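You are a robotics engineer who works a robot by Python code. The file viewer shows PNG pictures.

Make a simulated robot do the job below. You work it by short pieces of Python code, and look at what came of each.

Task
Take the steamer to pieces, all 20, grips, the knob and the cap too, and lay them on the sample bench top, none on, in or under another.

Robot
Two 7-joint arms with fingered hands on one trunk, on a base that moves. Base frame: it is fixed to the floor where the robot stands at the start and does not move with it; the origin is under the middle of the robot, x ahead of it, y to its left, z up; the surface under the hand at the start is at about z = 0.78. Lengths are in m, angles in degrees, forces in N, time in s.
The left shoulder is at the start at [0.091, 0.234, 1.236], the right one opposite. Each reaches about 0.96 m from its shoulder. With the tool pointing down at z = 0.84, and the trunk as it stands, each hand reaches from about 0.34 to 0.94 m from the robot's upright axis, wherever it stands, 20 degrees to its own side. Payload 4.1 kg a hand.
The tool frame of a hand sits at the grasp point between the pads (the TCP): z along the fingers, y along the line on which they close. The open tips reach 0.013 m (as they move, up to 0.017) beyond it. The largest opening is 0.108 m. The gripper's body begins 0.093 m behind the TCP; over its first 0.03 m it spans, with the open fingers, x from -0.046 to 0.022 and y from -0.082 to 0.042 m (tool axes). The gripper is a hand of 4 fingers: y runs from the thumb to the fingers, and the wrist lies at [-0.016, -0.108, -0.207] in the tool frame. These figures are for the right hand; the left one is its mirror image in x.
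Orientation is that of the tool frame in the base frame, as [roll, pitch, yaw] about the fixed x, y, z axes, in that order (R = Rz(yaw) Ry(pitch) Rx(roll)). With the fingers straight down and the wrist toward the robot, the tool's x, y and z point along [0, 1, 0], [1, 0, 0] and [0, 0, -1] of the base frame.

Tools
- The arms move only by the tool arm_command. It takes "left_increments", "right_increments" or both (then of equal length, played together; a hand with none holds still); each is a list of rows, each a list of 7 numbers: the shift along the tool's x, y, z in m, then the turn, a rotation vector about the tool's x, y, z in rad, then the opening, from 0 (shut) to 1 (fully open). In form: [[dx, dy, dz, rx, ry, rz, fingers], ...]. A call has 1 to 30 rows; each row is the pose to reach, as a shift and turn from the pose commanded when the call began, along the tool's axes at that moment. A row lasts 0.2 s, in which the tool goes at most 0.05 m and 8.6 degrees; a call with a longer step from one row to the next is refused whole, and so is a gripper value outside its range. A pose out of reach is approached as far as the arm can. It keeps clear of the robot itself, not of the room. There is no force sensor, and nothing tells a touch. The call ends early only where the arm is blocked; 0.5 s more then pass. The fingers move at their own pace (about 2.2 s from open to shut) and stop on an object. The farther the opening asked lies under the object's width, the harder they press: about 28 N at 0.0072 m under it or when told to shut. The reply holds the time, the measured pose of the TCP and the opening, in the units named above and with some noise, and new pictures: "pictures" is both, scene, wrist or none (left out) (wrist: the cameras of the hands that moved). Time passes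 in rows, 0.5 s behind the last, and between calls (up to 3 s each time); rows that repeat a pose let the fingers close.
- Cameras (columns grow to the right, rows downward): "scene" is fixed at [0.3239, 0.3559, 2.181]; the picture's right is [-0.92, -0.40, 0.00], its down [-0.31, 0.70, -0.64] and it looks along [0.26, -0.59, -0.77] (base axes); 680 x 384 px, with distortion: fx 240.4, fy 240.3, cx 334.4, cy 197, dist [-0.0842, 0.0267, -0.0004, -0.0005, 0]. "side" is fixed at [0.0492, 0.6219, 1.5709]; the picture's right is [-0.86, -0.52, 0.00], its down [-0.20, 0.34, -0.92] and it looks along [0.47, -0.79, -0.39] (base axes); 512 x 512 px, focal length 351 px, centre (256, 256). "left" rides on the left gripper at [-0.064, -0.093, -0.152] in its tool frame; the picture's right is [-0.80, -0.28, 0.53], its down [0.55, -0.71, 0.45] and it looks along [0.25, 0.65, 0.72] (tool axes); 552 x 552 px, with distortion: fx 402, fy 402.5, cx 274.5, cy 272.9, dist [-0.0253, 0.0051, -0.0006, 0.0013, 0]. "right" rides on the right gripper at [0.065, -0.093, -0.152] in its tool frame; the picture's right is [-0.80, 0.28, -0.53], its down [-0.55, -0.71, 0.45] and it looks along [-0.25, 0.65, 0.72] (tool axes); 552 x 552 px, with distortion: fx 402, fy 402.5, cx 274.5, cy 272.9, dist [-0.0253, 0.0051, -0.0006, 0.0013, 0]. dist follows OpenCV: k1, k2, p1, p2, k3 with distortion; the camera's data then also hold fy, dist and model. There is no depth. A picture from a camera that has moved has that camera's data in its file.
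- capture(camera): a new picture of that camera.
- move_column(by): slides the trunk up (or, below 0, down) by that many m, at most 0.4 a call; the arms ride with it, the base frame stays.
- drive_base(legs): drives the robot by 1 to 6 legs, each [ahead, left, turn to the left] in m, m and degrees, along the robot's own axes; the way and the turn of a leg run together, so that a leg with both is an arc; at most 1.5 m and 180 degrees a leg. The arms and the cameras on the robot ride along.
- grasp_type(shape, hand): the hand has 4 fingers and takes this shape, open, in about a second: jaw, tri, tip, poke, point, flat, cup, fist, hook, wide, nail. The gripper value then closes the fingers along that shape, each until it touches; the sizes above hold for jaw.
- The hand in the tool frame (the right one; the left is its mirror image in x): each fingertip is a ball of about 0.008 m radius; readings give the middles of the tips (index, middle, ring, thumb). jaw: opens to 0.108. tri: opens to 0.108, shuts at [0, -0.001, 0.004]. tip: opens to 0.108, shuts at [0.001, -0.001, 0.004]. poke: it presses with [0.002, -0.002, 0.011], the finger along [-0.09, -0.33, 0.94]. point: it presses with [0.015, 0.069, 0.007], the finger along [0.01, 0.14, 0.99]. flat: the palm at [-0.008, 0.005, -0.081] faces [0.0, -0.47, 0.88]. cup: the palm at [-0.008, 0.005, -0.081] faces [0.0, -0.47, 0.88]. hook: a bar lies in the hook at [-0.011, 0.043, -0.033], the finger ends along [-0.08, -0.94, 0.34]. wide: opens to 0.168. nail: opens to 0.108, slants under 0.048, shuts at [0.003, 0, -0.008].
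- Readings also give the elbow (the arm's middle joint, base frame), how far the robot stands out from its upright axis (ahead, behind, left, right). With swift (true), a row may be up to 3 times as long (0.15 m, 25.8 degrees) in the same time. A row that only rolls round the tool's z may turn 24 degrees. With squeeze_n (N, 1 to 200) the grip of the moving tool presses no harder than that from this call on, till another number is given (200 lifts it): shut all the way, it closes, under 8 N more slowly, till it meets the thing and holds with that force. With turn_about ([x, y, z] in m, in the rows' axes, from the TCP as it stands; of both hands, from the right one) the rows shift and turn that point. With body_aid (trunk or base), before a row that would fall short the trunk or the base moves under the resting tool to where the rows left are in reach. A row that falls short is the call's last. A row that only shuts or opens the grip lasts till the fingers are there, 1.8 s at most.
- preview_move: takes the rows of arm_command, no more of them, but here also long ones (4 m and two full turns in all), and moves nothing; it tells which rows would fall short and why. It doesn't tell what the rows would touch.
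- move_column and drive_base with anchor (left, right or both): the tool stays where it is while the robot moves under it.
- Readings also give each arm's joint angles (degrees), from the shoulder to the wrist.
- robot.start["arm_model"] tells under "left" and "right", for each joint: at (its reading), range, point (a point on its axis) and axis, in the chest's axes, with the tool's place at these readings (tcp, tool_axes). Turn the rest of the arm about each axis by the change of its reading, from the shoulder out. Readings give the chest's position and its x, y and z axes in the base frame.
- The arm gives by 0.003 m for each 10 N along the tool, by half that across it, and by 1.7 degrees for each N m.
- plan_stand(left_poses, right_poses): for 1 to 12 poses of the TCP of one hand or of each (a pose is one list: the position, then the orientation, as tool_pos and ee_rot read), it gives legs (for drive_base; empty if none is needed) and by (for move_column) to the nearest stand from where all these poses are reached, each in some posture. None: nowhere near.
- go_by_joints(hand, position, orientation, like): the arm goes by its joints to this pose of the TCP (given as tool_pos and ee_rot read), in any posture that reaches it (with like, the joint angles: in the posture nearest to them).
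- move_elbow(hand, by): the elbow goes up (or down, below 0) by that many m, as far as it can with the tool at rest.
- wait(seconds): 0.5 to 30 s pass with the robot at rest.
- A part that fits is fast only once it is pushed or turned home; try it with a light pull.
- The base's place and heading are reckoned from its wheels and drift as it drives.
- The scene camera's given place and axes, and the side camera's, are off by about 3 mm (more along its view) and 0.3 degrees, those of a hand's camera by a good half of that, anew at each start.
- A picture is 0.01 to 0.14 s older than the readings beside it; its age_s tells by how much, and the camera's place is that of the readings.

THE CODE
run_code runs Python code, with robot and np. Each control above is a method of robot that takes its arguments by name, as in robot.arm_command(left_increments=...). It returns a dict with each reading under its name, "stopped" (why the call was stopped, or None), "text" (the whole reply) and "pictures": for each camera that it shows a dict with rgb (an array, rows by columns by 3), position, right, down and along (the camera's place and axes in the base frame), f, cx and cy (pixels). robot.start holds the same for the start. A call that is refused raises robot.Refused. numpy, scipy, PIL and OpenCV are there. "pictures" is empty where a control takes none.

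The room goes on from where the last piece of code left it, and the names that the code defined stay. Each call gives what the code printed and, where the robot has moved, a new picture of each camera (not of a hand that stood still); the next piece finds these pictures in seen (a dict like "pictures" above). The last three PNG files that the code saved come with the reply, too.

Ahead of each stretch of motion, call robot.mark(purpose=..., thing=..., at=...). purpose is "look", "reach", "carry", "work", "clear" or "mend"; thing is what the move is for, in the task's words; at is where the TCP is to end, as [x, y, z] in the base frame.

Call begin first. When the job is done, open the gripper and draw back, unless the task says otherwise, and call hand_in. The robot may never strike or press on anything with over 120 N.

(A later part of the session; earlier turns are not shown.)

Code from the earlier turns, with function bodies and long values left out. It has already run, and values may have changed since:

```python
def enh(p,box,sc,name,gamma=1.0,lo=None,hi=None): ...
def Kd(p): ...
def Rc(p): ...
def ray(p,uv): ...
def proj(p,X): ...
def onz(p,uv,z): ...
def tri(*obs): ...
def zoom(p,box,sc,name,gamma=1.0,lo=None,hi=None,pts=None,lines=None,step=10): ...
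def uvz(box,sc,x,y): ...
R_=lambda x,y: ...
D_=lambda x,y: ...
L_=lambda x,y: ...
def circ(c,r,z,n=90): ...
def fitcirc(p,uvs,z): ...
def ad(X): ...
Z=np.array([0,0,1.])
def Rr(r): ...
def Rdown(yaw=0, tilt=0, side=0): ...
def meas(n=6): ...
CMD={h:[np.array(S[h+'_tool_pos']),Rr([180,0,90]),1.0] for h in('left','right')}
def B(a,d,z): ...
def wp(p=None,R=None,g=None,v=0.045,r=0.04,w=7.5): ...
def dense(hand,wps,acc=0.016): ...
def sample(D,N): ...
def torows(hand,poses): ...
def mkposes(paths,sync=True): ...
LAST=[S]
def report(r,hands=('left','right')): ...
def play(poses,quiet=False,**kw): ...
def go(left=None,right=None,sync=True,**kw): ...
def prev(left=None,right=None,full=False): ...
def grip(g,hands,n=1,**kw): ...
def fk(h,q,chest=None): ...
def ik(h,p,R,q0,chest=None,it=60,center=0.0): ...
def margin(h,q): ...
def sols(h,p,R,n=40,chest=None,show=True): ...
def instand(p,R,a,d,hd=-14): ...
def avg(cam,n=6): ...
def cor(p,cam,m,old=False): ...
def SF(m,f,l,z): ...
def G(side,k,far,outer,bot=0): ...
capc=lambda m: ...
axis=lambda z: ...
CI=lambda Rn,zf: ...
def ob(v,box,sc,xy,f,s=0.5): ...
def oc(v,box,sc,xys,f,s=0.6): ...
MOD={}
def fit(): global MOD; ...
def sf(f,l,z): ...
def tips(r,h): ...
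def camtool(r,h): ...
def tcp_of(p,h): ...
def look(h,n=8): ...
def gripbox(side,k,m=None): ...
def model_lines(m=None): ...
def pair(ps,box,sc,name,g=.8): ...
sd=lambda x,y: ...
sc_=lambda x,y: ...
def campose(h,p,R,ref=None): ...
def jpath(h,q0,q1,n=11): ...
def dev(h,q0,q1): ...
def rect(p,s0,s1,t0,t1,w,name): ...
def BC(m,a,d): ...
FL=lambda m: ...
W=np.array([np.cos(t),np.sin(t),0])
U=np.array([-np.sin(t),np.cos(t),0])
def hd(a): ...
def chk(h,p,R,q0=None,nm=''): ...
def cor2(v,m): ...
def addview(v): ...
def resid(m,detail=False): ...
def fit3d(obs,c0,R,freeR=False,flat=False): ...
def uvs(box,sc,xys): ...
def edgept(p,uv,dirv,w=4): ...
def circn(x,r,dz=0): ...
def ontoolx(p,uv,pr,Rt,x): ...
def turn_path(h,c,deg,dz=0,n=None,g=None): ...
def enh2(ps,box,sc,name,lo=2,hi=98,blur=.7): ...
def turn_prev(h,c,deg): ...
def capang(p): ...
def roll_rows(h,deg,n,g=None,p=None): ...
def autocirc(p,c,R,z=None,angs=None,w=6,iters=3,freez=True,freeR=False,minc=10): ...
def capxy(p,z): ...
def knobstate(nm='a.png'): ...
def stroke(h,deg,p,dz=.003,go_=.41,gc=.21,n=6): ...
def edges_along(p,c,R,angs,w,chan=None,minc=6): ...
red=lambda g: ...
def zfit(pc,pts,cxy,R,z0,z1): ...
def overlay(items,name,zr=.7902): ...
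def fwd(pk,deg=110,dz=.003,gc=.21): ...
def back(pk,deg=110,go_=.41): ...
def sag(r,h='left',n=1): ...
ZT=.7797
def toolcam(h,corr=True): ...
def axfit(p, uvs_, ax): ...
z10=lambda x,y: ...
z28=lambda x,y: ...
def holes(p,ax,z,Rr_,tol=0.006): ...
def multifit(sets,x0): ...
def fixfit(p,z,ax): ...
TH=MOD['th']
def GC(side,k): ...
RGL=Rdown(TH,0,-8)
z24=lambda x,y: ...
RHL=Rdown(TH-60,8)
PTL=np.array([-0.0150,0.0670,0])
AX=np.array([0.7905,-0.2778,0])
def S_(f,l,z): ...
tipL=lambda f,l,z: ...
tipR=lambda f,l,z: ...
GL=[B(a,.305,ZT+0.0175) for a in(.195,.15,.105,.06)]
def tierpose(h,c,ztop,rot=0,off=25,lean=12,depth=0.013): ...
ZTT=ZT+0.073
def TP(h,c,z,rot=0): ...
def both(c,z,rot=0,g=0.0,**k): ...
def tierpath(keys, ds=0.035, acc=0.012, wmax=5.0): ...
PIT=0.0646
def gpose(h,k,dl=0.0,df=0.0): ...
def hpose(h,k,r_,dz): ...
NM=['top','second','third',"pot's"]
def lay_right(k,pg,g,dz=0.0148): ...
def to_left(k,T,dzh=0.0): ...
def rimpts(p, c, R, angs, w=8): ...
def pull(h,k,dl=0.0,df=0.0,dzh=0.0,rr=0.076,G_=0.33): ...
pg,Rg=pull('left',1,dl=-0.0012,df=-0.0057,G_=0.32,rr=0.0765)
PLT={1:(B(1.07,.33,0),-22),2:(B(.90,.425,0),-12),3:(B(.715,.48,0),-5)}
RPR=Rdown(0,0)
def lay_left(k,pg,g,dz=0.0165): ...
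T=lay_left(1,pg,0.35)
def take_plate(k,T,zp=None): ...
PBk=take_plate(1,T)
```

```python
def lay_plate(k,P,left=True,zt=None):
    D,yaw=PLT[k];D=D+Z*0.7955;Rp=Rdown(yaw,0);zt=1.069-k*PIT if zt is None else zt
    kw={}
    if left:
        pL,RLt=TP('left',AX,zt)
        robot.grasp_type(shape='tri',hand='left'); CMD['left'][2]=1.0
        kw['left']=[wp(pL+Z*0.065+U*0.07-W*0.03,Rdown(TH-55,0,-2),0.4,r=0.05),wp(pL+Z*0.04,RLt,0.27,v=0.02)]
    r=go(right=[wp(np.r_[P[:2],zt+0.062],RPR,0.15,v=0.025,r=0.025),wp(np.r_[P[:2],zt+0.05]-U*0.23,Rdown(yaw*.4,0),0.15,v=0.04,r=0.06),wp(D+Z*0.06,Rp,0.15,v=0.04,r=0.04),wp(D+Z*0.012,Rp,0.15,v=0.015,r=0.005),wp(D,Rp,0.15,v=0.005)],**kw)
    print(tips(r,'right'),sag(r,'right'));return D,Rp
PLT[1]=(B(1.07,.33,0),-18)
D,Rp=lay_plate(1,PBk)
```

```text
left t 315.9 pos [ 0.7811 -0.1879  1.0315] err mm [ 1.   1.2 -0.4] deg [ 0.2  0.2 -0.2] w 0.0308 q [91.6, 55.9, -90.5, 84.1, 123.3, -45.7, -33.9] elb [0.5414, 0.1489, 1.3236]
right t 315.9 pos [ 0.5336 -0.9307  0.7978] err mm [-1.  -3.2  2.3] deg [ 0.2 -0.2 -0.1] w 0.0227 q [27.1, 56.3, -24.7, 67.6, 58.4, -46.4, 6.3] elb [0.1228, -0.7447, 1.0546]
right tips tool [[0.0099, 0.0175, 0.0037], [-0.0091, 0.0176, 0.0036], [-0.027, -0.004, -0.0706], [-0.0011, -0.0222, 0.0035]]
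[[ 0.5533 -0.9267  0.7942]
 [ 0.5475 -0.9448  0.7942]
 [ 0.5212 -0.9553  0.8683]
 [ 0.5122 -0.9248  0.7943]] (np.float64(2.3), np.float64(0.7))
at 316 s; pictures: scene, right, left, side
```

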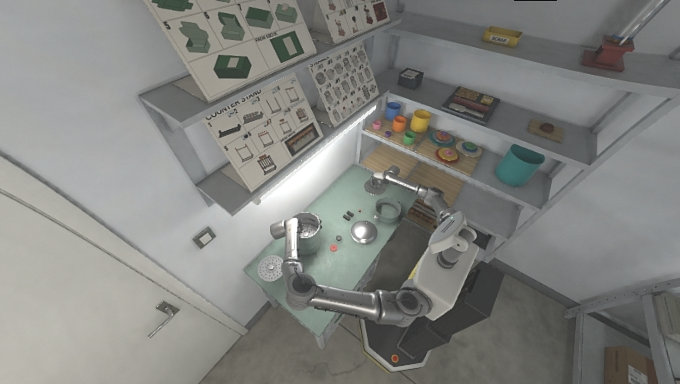

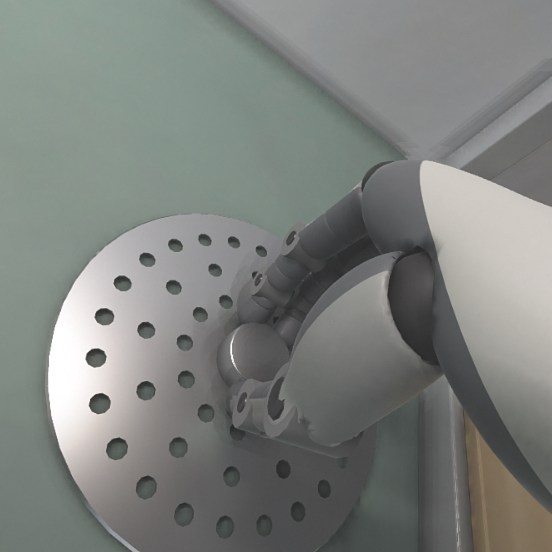

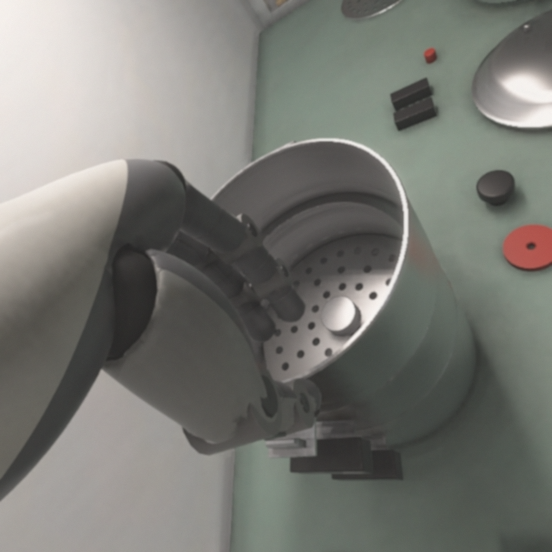

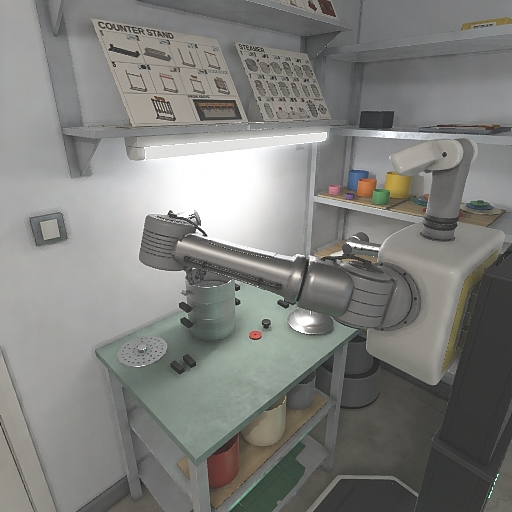

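```python
print([j['range'] for j in robot.start['arm_model']['left']['joints']] if 'joints' in robot.start['arm_model']['left'] else robot.start['arm_model']['left'].keys())
def take_tier(k,D,Rp,dest,rot):
    zt=1.069-k*PIT
    pl=cor(avg('left',8),'left',MOD);u=rimpts(pl,AX+Z*zt,0.0896,np.arange(-130,130,5)+180);x,e=fit3d([(pl,u)],AX+Z*zt,0.0896,flat=True);print('rim',np.round(x[:3],4),e,len(u))
    C=np.r_[x[:2]+[0.0,0.001],0] if np.linalg.norm(x[:2]-AX[:2])<0.006 else AX+[0,0.002,0]
    robot.mark(purpose='clear',thing=NM[k]+' plate',at=[*map(float,D+Z*0.06)])
    play({'right':[(D+Z*0.0005,Rp,0.42)]},quiet=True)
    pR,RR=TP('right',C,zt);pL,RLt=TP('left',C,zt)
    robot.mark(purpose='reach',thing=NM[k]+' tier',at=[*map(float,pR)])
    r=go(right=[wp(D+Z*0.05,Rp,0.42,v=0.025,r=0.03),wp(pR+Z*0.06-U*0.16,Rdown(TH+45,0),0.3,r=0.1),wp(pR+Z*0.05,RR,0.27,r=0.02),wp(pR,RR,0.25,v=0.018)],left=[wp(pL,RLt,0.25,v=0.015)])
    r=grip(0.0,['left','right'],squeeze_n=14);print(tips(r,'left'),tips(r,'right'))
    robot.mark(purpose='carry',thing=NM[k]+' tier',at=[*map(float,TP('left',dest,ZTT,rot)[0])])
    r=play(tierpath([(C,zt,0),(C,zt+0.036,0,0.01,0)]));print(sag(r,'left'),sag(r,'right'))
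    return C,zt
T2=B(.15,.12,0)
C,zt=take_tier(1,D,Rp,T2,10)
```

```text
dict_keys(['at', 'range', 'point', 'axis', 'slides', 'tcp', 'tool_axes'])
rim [ 0.7901 -0.277   1.0032] 2.37 33
left t 322.5 pos [ 0.7804 -0.1867  0.9921] err mm [0.8 0.6 0.2] deg [ 0.1  0.2 -0.2] w 0.0247 q [88.3, 54.9, -91.3, 84.5, 121.6, -42.4, -34.7] elb [0.5469, 0.1487, 1.304]
right t 322.5 pos [ 0.736  -0.3493  0.9918] err mm [ 0.  -2.2 -0.1] deg [-0.3  0.2 -0. ] w 0.0256 q [64.7, 26.3, -44.1, 81.9, 71.8, -72.5, -11.7] elb [0.3749, -0.5867, 1.1195]
left t 324.0 pos [ 0.781  -0.1875  0.9916] err mm [ 1.4 -0.2 -0.3] deg [-0.1  0.2 -0. ] w 0.0001 q [88.3, 54.9, -91.2, 84.5, 121.6, -42.4, -34.7] elb [0.5469, 0.1487, 1.304]
right t 324.0 pos [ 0.7364 -0.3479  0.9916] err mm [ 0.4 -0.8 -0.3] deg [-0.3  0.2  0.1] w 0.0 q [64.7, 26.3, -44.1, 82.0, 71.7, -72.4, -11.6] elb [0.3749, -0.5867, 1.1195]
left tips tool [[-0.0101, 0.0079, 0.0053], [0.0087, 0.009, 0.0041], [0.027, -0.0075, -0.0611], [-0.0016, -0.0049, 0.0028]]
right tips tool [[0.0098, 0.0069, 0.0049], [-0.0083, 0.0078, 0.0051], [-0.0268, -0.0069, -0.061], [0.0007, -0.0068, 0.003]]
[[ 0.7719 -0.1965  0.9863]
 [ 0.7907 -0.1954  0.9875]
 [ 0.8071 -0.1768  1.0526]
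 [ 0.7788 -0.1828  0.9888]] [[ 0.7327 -0.3365  0.9867]
 [ 0.7477 -0.3467  0.9864]
 [ 0.7538 -0.3693  1.0526]
 [ 0.7317 -0.3529  0.9886]]
left t 325.3 pos [ 0.7807 -0.1866  1.0274] err mm [ 1.1  0.7 -0.5] deg [-0.   0.3 -0. ] w 0.0002 q [90.4, 56.3, -89.4, 85.0, 122.0, -45.7, -33.2] elb [0.5364, 0.1516, 1.3212]
right t 325.3 pos [ 0.7365 -0.3479  1.0271] err mm [ 0.5 -0.8 -0.8] deg [ 0.   0.4 -0. ] w 0.0 q [67.3, 26.9, -42.7, 82.5, 73.5, -75.0, -10.2] elb [0.3815, -0.5839, 1.1357]
(np.float64(-0.5), np.float64(0.3)) (np.float64(-0.8), np.float64(-0.6))
at 325 s; pictures: scene, right, left, side
```

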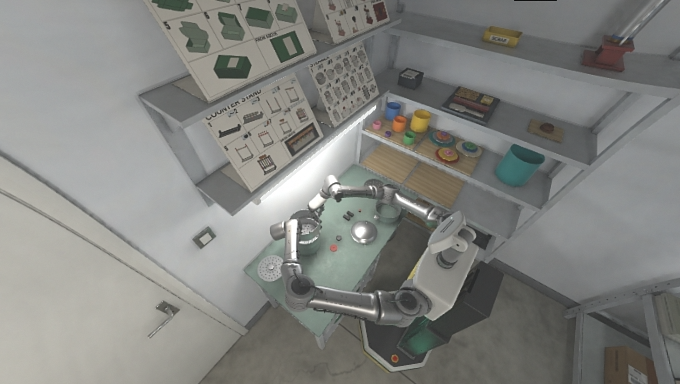

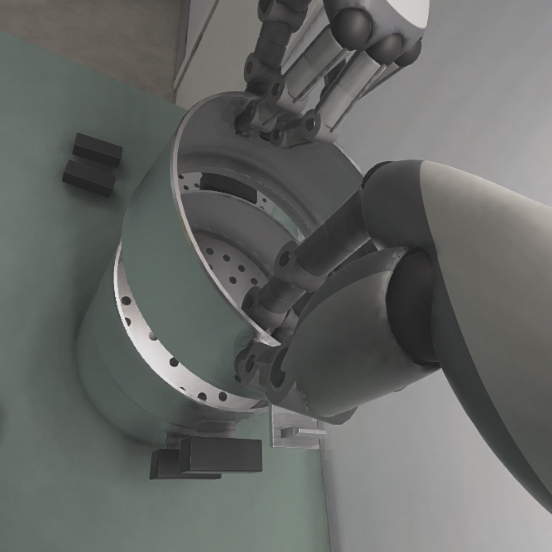

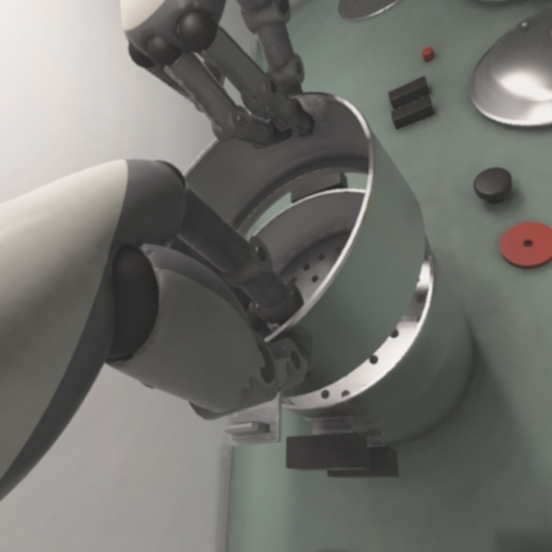

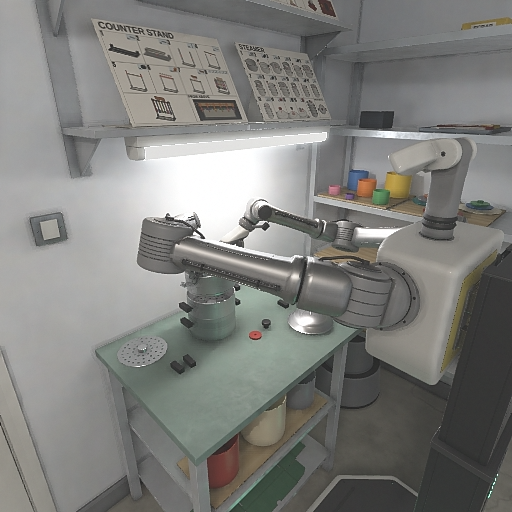

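```python
print(robot.start['arm_model']['left']['range'])
def tkeys(C,zt,T,rot):
    m=C-W*0.19+(T-C)@U*U*0.45
    return [(C,zt+0.036,0),(m,zt+0.04,rot*.5,0.04,0.07),(T,0.92,rot,0.035,0.04),(T,ZT+0.087,rot,0.02,0.005),(T,ZT+0.0738,rot,0.005,0)]
def simq(ps,h):
    q=np.array(LAST[0][h+'_joint angles']);out=[]
    for p,R,g in ps[h]:
        q,e,pts=ik(h,p,R,q,it=60,center=0.0);out.append(np.r_[q,e*1e3])
    return np.round(np.array(out))
for rot in(10,0,-8):
    ps=tierpath(tkeys(C,zt,T2,rot));N=len(ps['left']);idx=np.unique(np.linspace(0,N-1,min(N,30)).round().astype(int))
    print(rot,N,robot.preview_move(**{h+'_increments':torows(h,[v[i] for i in idx]) for h,v in ps.items()})['text'][:200]);print(simq(ps,'left')[::3]);print(simq(ps,'right')[::5])
```

```text
[[-66.0, 170.0], [-23.0, 147.0], [-147.0, 147.0], [2.0, 144.0], [-164.0, 164.0], [-115.0, 115.0], [-172.0, 172.0]]
10 19 every row is in reach
left fingertips at the last pose, as now bent (base frame): [[0.527, 0.092, 0.837], [0.547, 0.097, 0.838], [0.56, 0.113, 0.913], [0.531, 0.107, 0.84]]
right fingertips at the las
[[  91.   57.  -90.   87.  121.  -44.  -32.    0.]
 [  94.   73.  -97.  110.  114.  -36.  -21.    0.]
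 [  94.   88. -104.  128.  104.  -31.  -15.    0.]
 [  88.   98. -110.  134.   98.  -25.  -18.    0.]
 [  80.  103. -115.  134.   96.  -17.  -27.    0.]
 [  74.   98. -119.  131.   85.   -9.  -22.    0.]
 [  71.   96. -119.  129.   79.   -7.  -17.    0.]]
[[ 67.  27. -43.  84.  73. -75.  -9.   0.]
 [ 62.  24. -48. 111.  64. -79.  12.   0.]
 [ 56.  13. -61. 112.  48. -76.  20.   0.]
 [ 50.   7. -70. 104.  40. -68.  18.   0.]]
0 19 every row is in reach
left fingertips at the last pose, as now bent (base frame): [[0.541, 0.096, 0.837], [0.561, 0.098, 0.838], [0.577, 0.111, 0.913], [0.548, 0.11, 0.84]]
right fingertips at the las
[[  90.   57.  -90.   87.  121.  -45.  -32.    0.]
 [  92.   72.  -95.  108.  117.  -38.  -27.    0.]
 [  91.   87.  -99.  124.  113.  -35.  -27.    0.]
 [  84.   96. -102.  129.  114.  -31.  -37.    0.]
 [  76.  100. -105.  127.  119.  -27.  -54.    0.]
 [  71.   95. -107.  123.  120.  -21.  -59.    0.]
 [  69.   94. -107.  122.  121.  -20.  -60.    0.]]
[[ 67.  27. -43.  84.  73. -75.  -9.   0.]
 [ 61.  24. -49. 113.  60. -80.  18.   0.]
 [ 55.  11. -63. 115.  41. -80.  31.   0.]
 [ 49.   6. -73. 106.  30. -72.  32.   0.]]
-8 19 every row is in reach
left fingertips at the last pose, as now bent (base frame): [[0.553, 0.098, 0.837], [0.572, 0.097, 0.838], [0.59, 0.108, 0.913], [0.561, 0.111, 0.84]]
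right fingertips at the las
[[  90.   57.  -90.   87.  122.  -45.  -33.    0.]
 [  91.   72.  -93.  106.  119.  -40.  -30.    0.]
 [  89.   86.  -95.  121.  119.  -39.  -35.    0.]
 [  82.   94.  -97.  124.  121.  -37.  -49.    0.]
 [  73.   97.  -99.  121.  128.  -34.  -66.    0.]
 [  68.   93. -100.  118.  128.  -30.  -71.    0.]
 [  66.   91. -100.  117.  129.  -29.  -73.    0.]]
[[ 67.  27. -43.  84.  73. -75.  -9.   0.]
 [ 61.  24. -49. 114.  57. -81.  23.   0.]
 [ 55.  10. -65. 116.  35. -83.  40.   0.]
 [ 49.   5. -75. 107.  24. -76.  43.   0.]]
at 325 s; pictures: scene, side
```

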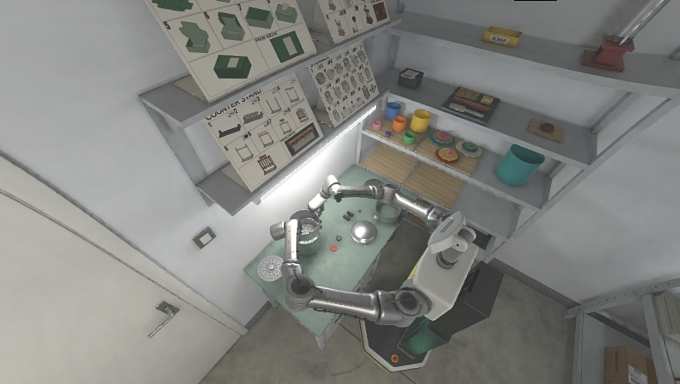

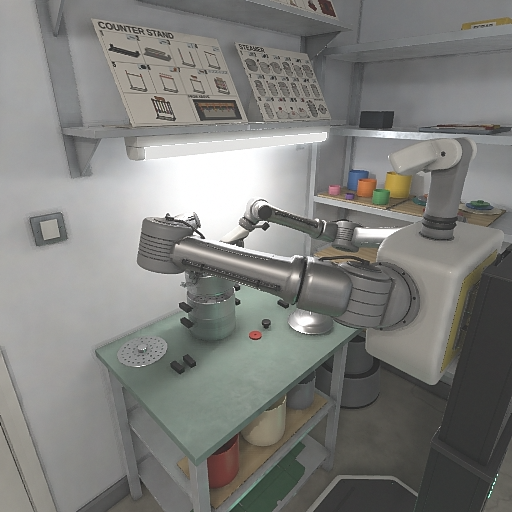

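```python
robot.mark(purpose='carry',thing='second tier',at=[*map(float,TP('left',T2,ZTT,-3)[0])])
r=play(tierpath(tkeys(C,zt,T2,-3)))
print(tips(r,'left'),sag(r,'left'),tips(r,'right'),sag(r,'right'))
```

```text
left t 329.6 pos [0.554  0.1064 0.8418] err mm [-0.4  1.5  0.8] deg [-0.   0.1  0.2] w 0.0001 q [67.7, 93.3, -103.4, 120.6, 124.1, -23.3, -65.0] elb [0.3766, 0.3646, 1.3006]
right t 329.6 pos [ 0.5022 -0.0523  0.8432] err mm [-0.3  0.   2.2] deg [-0.1 -0.   0.2] w 0.0 q [47.7, 5.6, -74.2, 106.1, 26.8, -72.5, 35.4] elb [0.3277, -0.4587, 0.9741]
left tips tool [[-0.0094, 0.0082, 0.005], [0.0089, 0.0077, 0.0032], [0.0266, -0.004, -0.0699], [-0.0015, -0.0057, 0.0032]]
right tips tool [[0.01, 0.0064, 0.0049], [-0.0101, 0.0056, 0.0039], [-0.0275, -0.0043, -0.0715], [0.0017, -0.0074, 0.0031]]
[[0.5452 0.0976 0.8368]
 [0.5634 0.0993 0.8386]
 [0.5804 0.1122 0.9117]
 [0.5521 0.112  0.8386]] (np.float64(0.8), np.float64(1.5)) [[ 0.4987 -0.041   0.8383]
 [ 0.5135 -0.0545  0.8393]
 [ 0.5205 -0.0731  0.9148]
 [ 0.4961 -0.0569  0.8401]] (np.float64(2.2), np.float64(1.9))
at 330 s; pictures: scene, right, left, side
```

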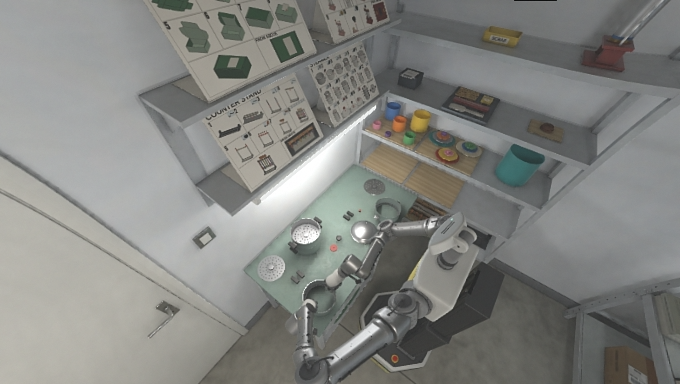

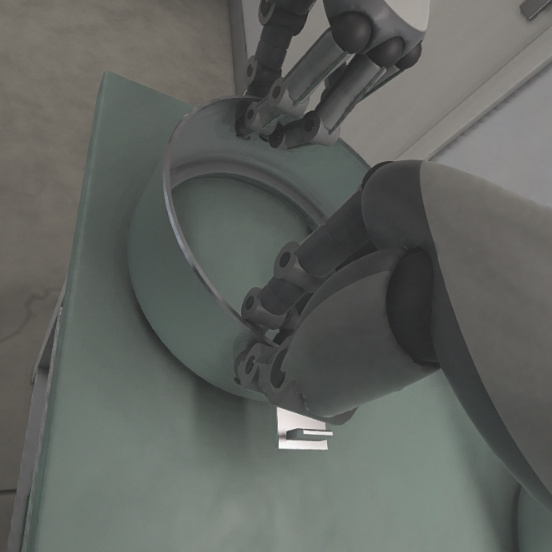

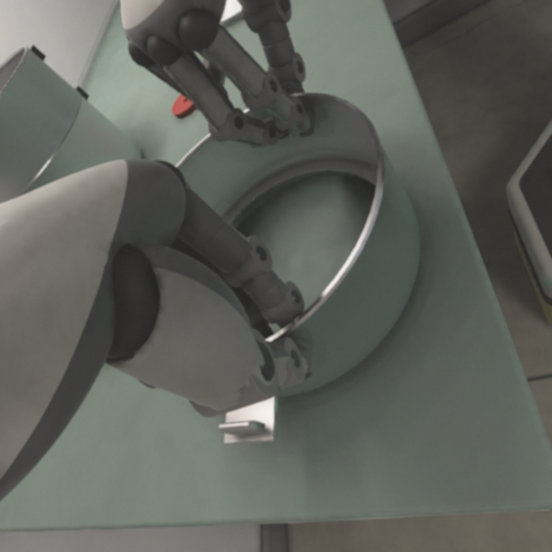

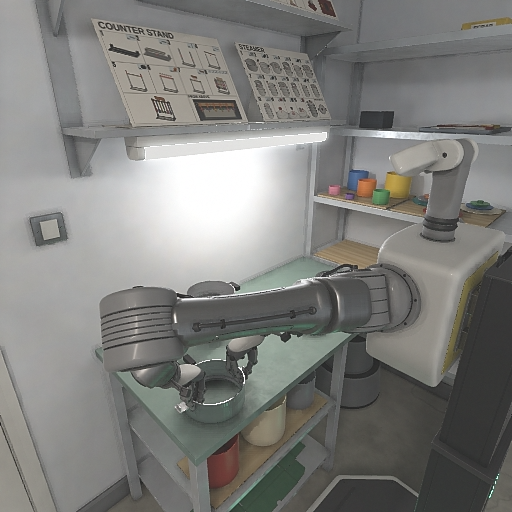

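```python
def to_right(k,dzh=0.0,shift=0.06):
    a,b=CMD['left'],CMD['right']
    robot.mark(purpose='clear',thing=NM[k-1]+' tier',at=[*map(float,a[0]+Z*0.08)])
    grip(0.27,['left','right'],quiet=True)
    go(left=[wp(a[0]+Z*0.045,a[1],0.3,v=0.025,r=0.02),wp(a[0]+Z*0.11+W*0.04,Rdown(TH-65,3),0.8)],right=[wp(b[0]+Z*0.045,b[1],0.3,v=0.025,r=0.02),wp(b[0]+Z*0.11-U*shift+W*0.04,Rdown(TH+45,0,3),0.8)],quiet=True)
    pg,Rg=gpose('right',k)
    robot.mark(purpose='reach',thing=NM[k]+' right grip',at=[*map(float,pg)])
    robot.grasp_type(shape='point',hand='left'); CMD['left'][2]=1.0
    robot.grasp_type(shape='tip',hand='right'); CMD['right'][2]=1.0
    r=go(left=[wp(B(.29,.27,1.135-k*PIT),RHL,1.0,r=0.1),wp(*hpose('left',k,0.055,0.11),1.0,r=0.04),wp(*hpose('left',k,0.070,0.045),1.0,v=0.03,r=0.02),wp(*hpose('left',k,0.075,0.007+dzh),1.0,v=0.015)],
         right=[wp(pg+Z*0.075-U*0.02-W*0.14,Rdown(TH+10,0,8),0.72,r=0.08),wp(pg+Z*0.05,Rg,0.70,v=0.035,r=0.02),wp(pg+Z*0.022,Rg,0.68,v=0.01)],sync=True)
    p=cor(look('right',6),'right',MOD)
    zoom(p,(0,100,380,520),2.4,'a.png',step=20,gamma=.8,lines=gripbox(-1,k)+[circ(AX,0.0886,1.069-k*PIT)])
    return p
# dry check of the gap between the hands along the way
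sv={h:list(CMD[h]) for h in CMD};k=2;a,b=sv['left'],sv['right'];pg,Rg=gpose('right',k)
CMD['left']=[a[0]+Z*0.11+W*0.04,Rdown(TH-65,3),1.0];CMD['right']=[b[0]+Z*0.11-U*0.06+W*0.04,Rdown(TH+45,0,3),1.0]
ps=mkposes(dict(left=[wp(B(.29,.27,1.135-k*PIT),RHL,1.0,r=0.1),wp(*hpose('left',k,0.055,0.11),1.0,r=0.04),wp(*hpose('left',k,0.070,0.045),1.0,v=0.03,r=0.02),wp(*hpose('left',k,0.075,0.007),1.0,v=0.015)],right=[wp(pg+Z*0.075-U*0.02-W*0.14,Rdown(TH+10,0,8),0.72,r=0.08),wp(pg+Z*0.05,Rg,0.70,v=0.035,r=0.02),wp(pg+Z*0.022,Rg,0.68,v=0.01)]))
CMD.update(sv)
for l_,r_ in zip(ps['left'],ps['right']): print(np.round(ad(l_[0]),3),np.round(ad(l_[0]+l_[1].apply(PTL)),3),np.round(ad(r_[0]),3),np.round(np.linalg.norm(l_[0]+l_[1].apply([-.064,-.093,-.152])-r_[0]-r_[1].apply([.065,-.093,-.152])),3))
```

```text
[0.073 0.137 0.953] [0.141 0.151 0.957] [0.298 0.126 0.953] 0.313
[0.094 0.15  0.958] [0.161 0.164 0.962] [0.315 0.138 0.957] 0.306
[0.125 0.169 0.966] [0.192 0.184 0.971] [0.342 0.157 0.963] 0.295
[0.161 0.191 0.974] [0.227 0.207 0.98 ] [0.374 0.179 0.97 ] 0.284
[0.196 0.213 0.983] [0.262 0.229 0.99 ] [0.406 0.202 0.978] 0.273
[0.232 0.234 0.992] [0.297 0.252 0.999] [0.438 0.224 0.985] 0.263
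[0.265 0.258 0.998] [0.33  0.277 1.006] [0.469 0.247 0.992] 0.253
[0.294 0.287 1.   ] [0.359 0.306 1.009] [0.489 0.273 0.995] 0.238
[0.319 0.319 0.998] [0.385 0.338 1.007] [0.499 0.298 0.995] 0.218
[0.341 0.355 0.993] [0.407 0.374 1.002] [0.502 0.325 0.992] 0.196
[0.361 0.384 0.984] [0.426 0.403 0.993] [0.499 0.354 0.987] 0.171
[0.371 0.395 0.966] [0.436 0.414 0.975] [0.495 0.384 0.982] 0.155
[0.377 0.396 0.94 ] [0.443 0.415 0.949] [0.492 0.406 0.978] 0.153
[0.382 0.396 0.92 ] [0.447 0.415 0.929] [0.491 0.412 0.972] 0.156
[0.384 0.396 0.906] [0.449 0.415 0.915] [0.49  0.414 0.964] 0.157
[0.386 0.396 0.892] [0.451 0.415 0.901] [0.49  0.414 0.956] 0.158
[0.387 0.396 0.883] [0.452 0.415 0.892] [0.49  0.414 0.949] 0.159
at 330 s; pictures: none, as the robot has not moved
```

```python
p=to_right(2)
```

```text
left t 341.2 pos [ 0.7698 -0.2814  0.8825] err mm [ 1.4  0.8 -0.5] deg [-0.   0.1 -0. ] w 0.1038 q [82.7, 43.7, -99.4, 83.9, 107.1, -17.6, -15.6] elb [0.5572, 0.0919, 1.2404]
right t 341.2 pos [ 0.7608 -0.3886  0.9492] err mm [ 0.5 -1.5  0.4] deg [0.2 0.  0.1] w 0.0729 q [56.5, 22.0, -46.7, 86.0, 29.1, -79.6, 61.3] elb [0.3549, -0.5636, 1.0532]
right tcp [ 0.7601 -0.3872  0.9485] err mm [-0.2 -0.1 -0.3] deg [0.26 0.01 0.09]
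at 341 s; pictures: scene, right, left, side, a.png
```

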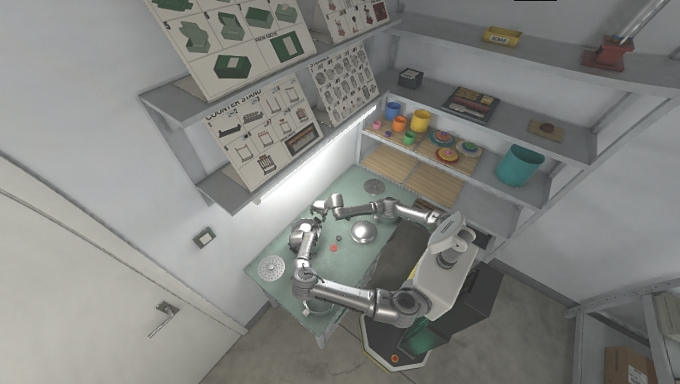

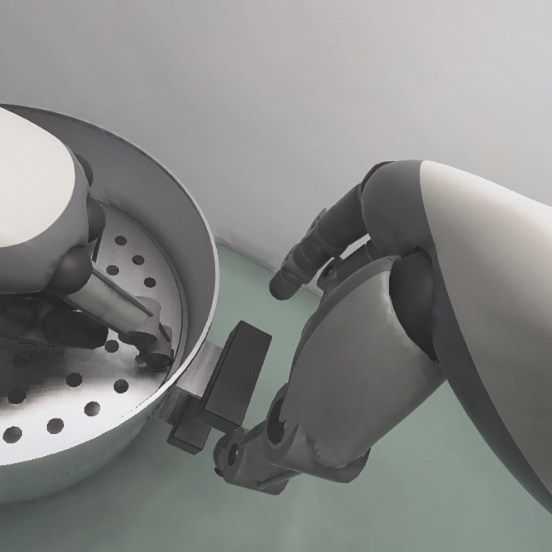

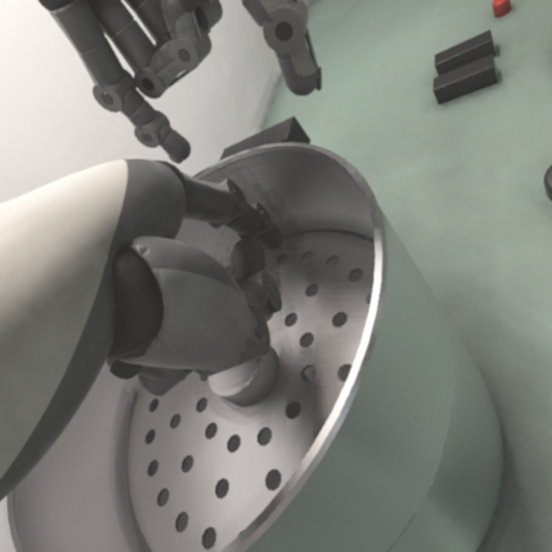

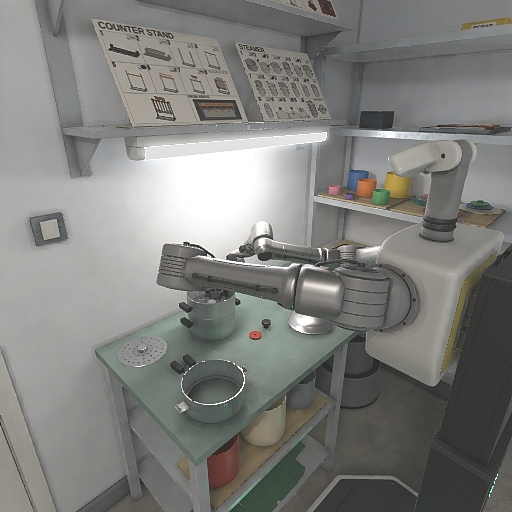

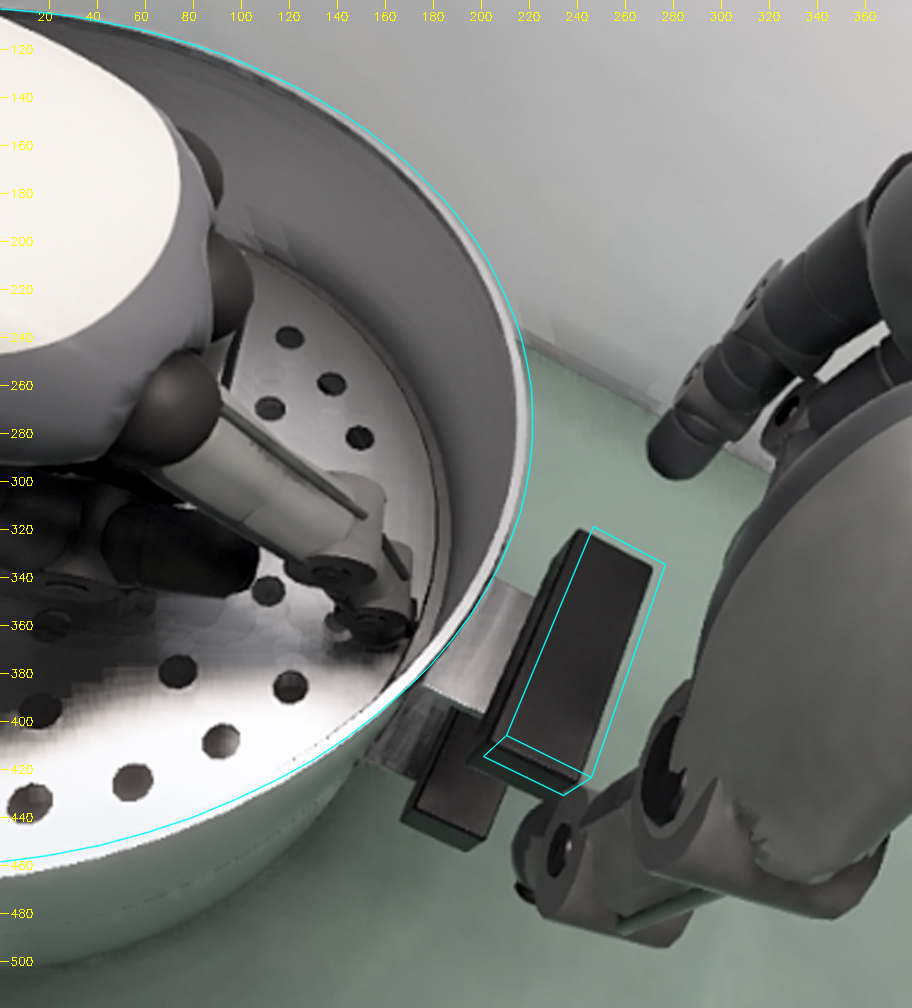

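```python
pg,Rg=pull('right',2,dl=0.0005,df=-0.0005,G_=0.34)
```

```text
right t 344.0 pos [ 0.76   -0.3878  0.9264] err mm [ 0.  -1.3 -0.4] deg [0.2 0.  0.2] w 0.0418 q [55.0, 21.4, -47.5, 84.6, 27.7, -77.4, 61.2] elb [0.3522, -0.563, 1.0428]
right tips tool [[-0.0009, 0.0285, 0.0046], [-0.0086, -0.0038, -0.0573], [-0.0268, -0.0085, -0.0658], [-0.0034, -0.0317, 0.0036]]
[[ 0.7874 -0.3954  0.9217]
 [ 0.7521 -0.4029  0.9819]
 [ 0.7425 -0.4203  0.9877]
 [ 0.7286 -0.3823  0.9224]]
left t 346.2 pos [ 0.7689 -0.2843  0.8733] err mm [ 0.8 -1.2  9.3] deg [-2.2 -0.3 -0. ] w 0.0 q [79.9, 43.2, -97.0, 82.7, 107.2, -16.5, -18.0] elb [0.5574, 0.0966, 1.2237]
right t 346.2 pos [ 0.7602 -0.3876  0.9391] err mm [ 0.2 -1.1 -0.7] deg [0.2 0.  0.1] w 0.0423 q [55.8, 21.5, -46.9, 84.9, 28.4, -78.5, 61.0] elb [0.3529, -0.5641, 1.0488]
right tips tool [[-0.0009, 0.0296, 0.0045], [-0.0093, -0.0037, -0.0631], [-0.027, -0.004, -0.0713], [-0.0034, -0.0317, 0.0036]]
[[ 0.7887 -0.3956  0.9345]
 [ 0.752  -0.4042  1.0002]
 [ 0.7468 -0.4222  1.0058]
 [ 0.7289 -0.382   0.9351]] (np.float64(-0.7), np.float64(0.3))
left tips tool [[-0.0144, 0.0679, -0.0002], [0.0112, -0.0066, -0.0608], [0.0268, -0.0102, -0.068], [-0.0111, 0.035, -0.0283]]
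[[ 0.772  -0.3525  0.8856]
 [ 0.7756 -0.2647  0.9319]
 [ 0.7895 -0.2561  0.9383]
 [ 0.7658 -0.3155  0.9074]] (np.float64(9.3), np.float64(8.7))
at 346 s; pictures: scene, right, left, side, a.png
```

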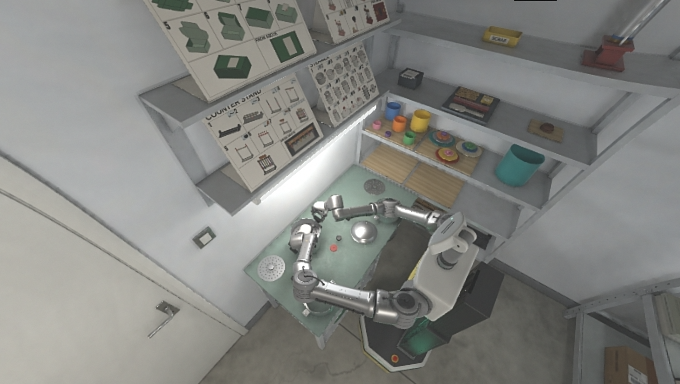

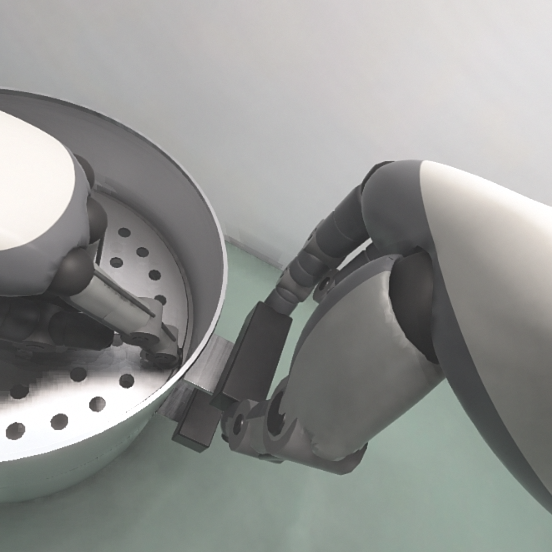

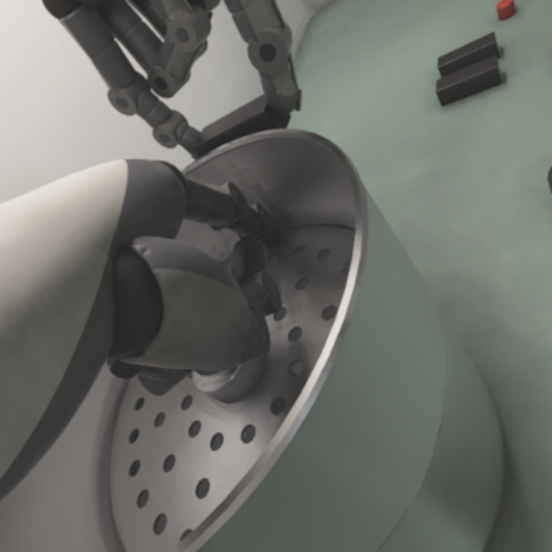

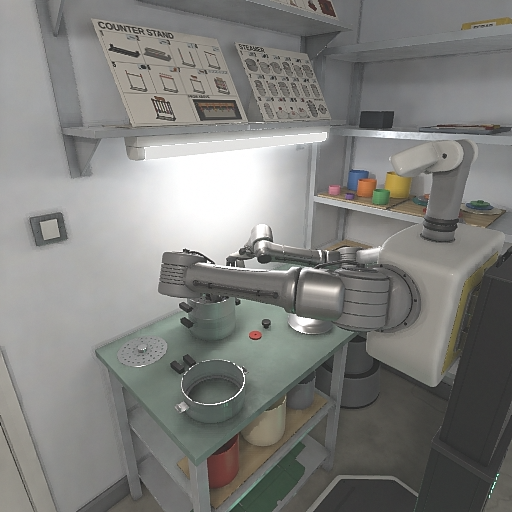

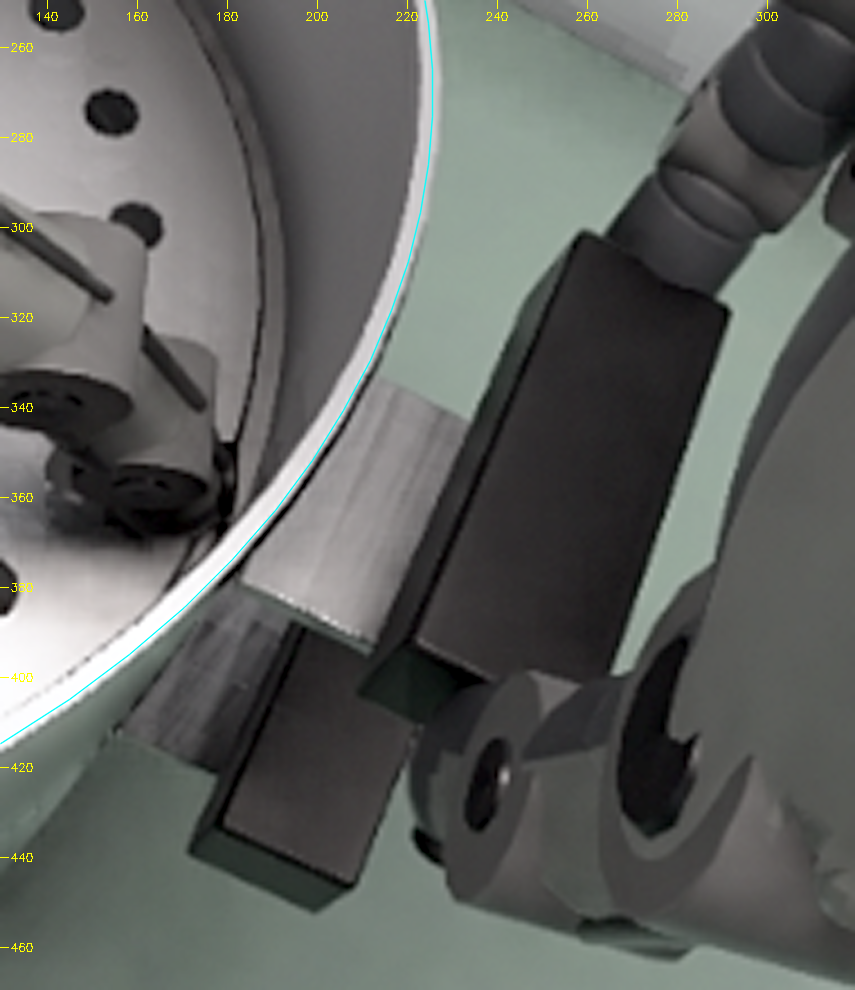

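```python
T=lay_right(2,pg,0.35,dz=0.016)
if LAST[0]['right_width']>0.040: to_left(2,T)
```

```text
left t 350.5 pos [ 0.8215 -0.1679  0.9825] err mm [ 1.1 -0.7  0.7] deg [0.  0.1 0.2] w 0.0 q [90.8, 57.3, -106.6, 97.3, 56.7, -38.1, 84.8] elb [0.5347, 0.1656, 1.3104]
right t 350.5 pos [ 0.6418 -0.519   0.7975] err mm [ 1.4 -3.1  1.8] deg [ 0.2 -0.1  0.1] w 0.0455 q [31.6, 35.8, -44.5, 97.8, 22.3, -65.1, 57.0] elb [0.203, -0.6479, 0.9734]
right tips tool [[0.0003, 0.0298, 0.0038], [-0.0093, -0.0037, -0.0631], [-0.027, -0.004, -0.0713], [-0.0034, -0.0317, 0.0036]]
[[ 0.6708 -0.526   0.7938]
 [ 0.6335 -0.5356  0.8586]
 [ 0.6283 -0.5536  0.8642]
 [ 0.6105 -0.5134  0.7935]] (np.float64(1.8), np.float64(0.5))
left t 360.2 pos [ 0.8203 -0.168   0.9489] err mm [-0.1 -0.8  0.1] deg [0.  0.1 0.2] w 0.0766 q [87.0, 56.0, -105.7, 96.0, 52.2, -37.5, 87.1] elb [0.5389, 0.1629, 1.2857]
right t 360.2 pos [ 0.7738 -0.263   0.8826] err mm [-0.3 -1.7 -0.4] deg [ 0.   0.1 -0. ] w 0.0 q [61.2, 17.1, -55.5, 72.1, 60.8, -49.5, -2.2] elb [0.3787, -0.5266, 1.0688]
left tcp [ 0.8214 -0.1684  0.9489] err mm [ 1.  -1.2  0.1] deg [0.03 0.11 0.11]
at 360 s; pictures: scene, right, left, side, a.png
```

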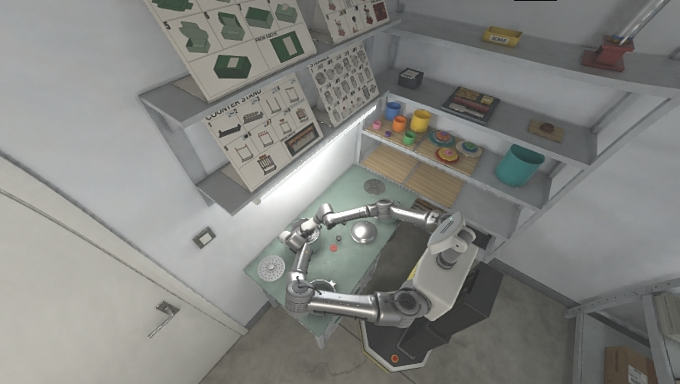

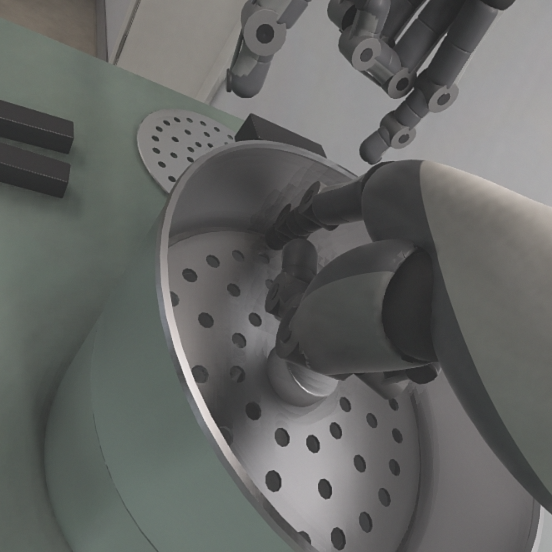

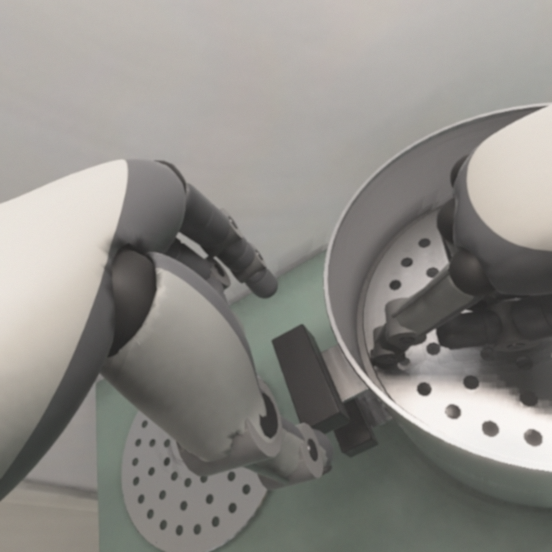

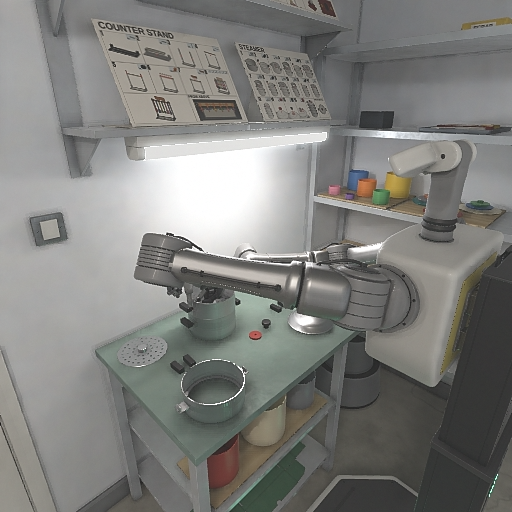

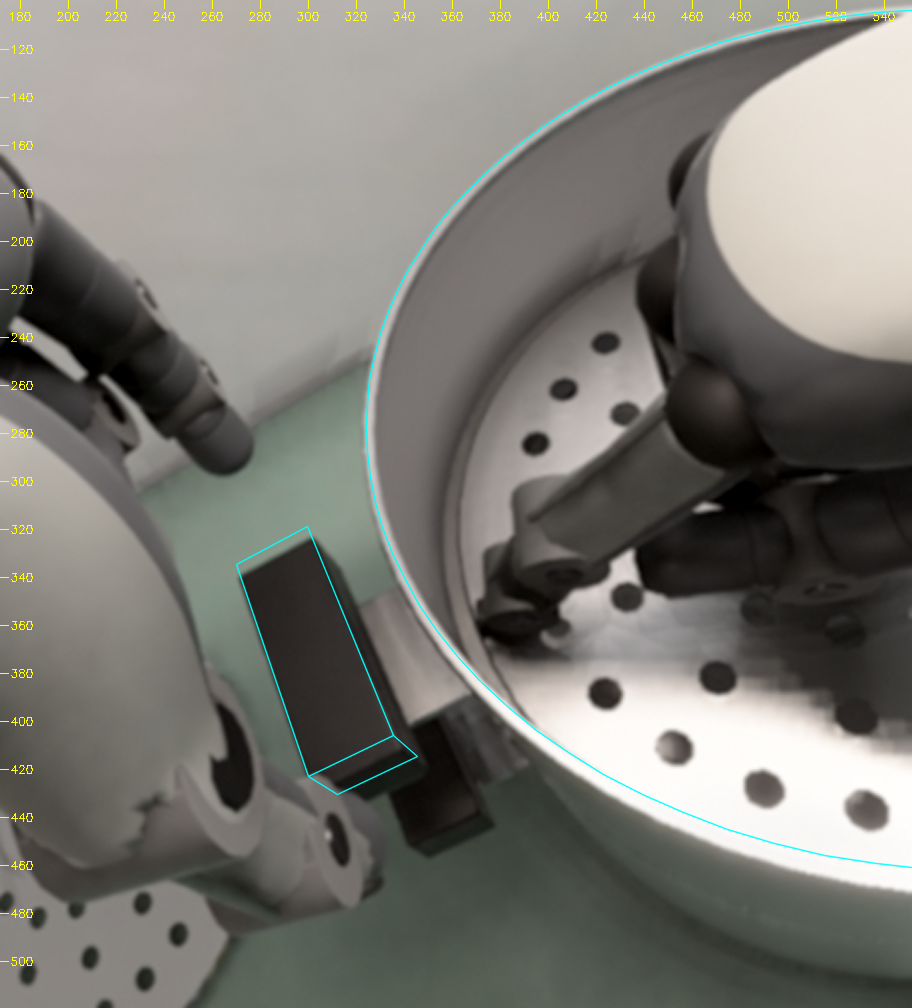

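```python
pg,Rg=pull('left',2,dl=0.0002,df=-0.0038,G_=0.34,rr=0.0765)
```

```text
left t 363.0 pos [ 0.8173 -0.1652  0.927 ] err mm [0.5 0.8 0.2] deg [-0.1  0.1  0.6] w 0.0442 q [84.8, 55.2, -106.1, 95.3, 48.7, -36.8, 89.8] elb [0.5396, 0.1619, 1.2739]
left tips tool [[-0.002, 0.0318, 0.0038], [0.0101, -0.0039, -0.0577], [0.0271, -0.0066, -0.0656], [0.0018, -0.0295, 0.0032]]
[[ 0.8474 -0.1757  0.9235]
 [ 0.8182 -0.1467  0.9827]
 [ 0.8202 -0.1287  0.9881]
 [ 0.7891 -0.1564  0.9236]]
right t 365.2 pos [ 0.7759 -0.2615  0.8724] err mm [ 1.4 -1.6  8.4] deg [ 1.7 -1.1 -0. ] w 0.0 q [59.8, 16.5, -55.1, 71.0, 60.8, -46.5, -4.0] elb [0.3763, -0.5242, 1.0593]
left t 365.2 pos [ 0.8182 -0.1673  0.9397] err mm [ 1.4 -1.3 -0.1] deg [-0.1 -0.1  0.1] w 0.042 q [86.0, 55.7, -106.0, 95.8, 50.6, -37.0, 88.3] elb [0.5408, 0.162, 1.2826]
left tips tool [[0.0006, 0.031, 0.0041], [0.0091, -0.0033, -0.0631], [0.0268, -0.0041, -0.0712], [0.0038, -0.0311, 0.0039]]
[[ 0.8481 -0.1754  0.9356]
 [ 0.8196 -0.1491  1.0009]
 [ 0.8237 -0.1309  1.0064]
 [ 0.789  -0.1561  0.9352]] (np.float64(-0.1), np.float64(0.6))
right tips tool [[0.0156, 0.0696, 0.0005], [-0.0115, -0.0076, -0.0604], [-0.0269, -0.0108, -0.0679], [0.0111, 0.0344, -0.0304]]
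[[ 0.8138 -0.2022  0.8841]
 [ 0.7715 -0.2826  0.9305]
 [ 0.7792 -0.2967  0.9372]
 [ 0.7886 -0.2337  0.9084]] (np.float64(8.4), np.float64(9.3))
at 365 s; pictures: scene, right, left, side, a.png
```

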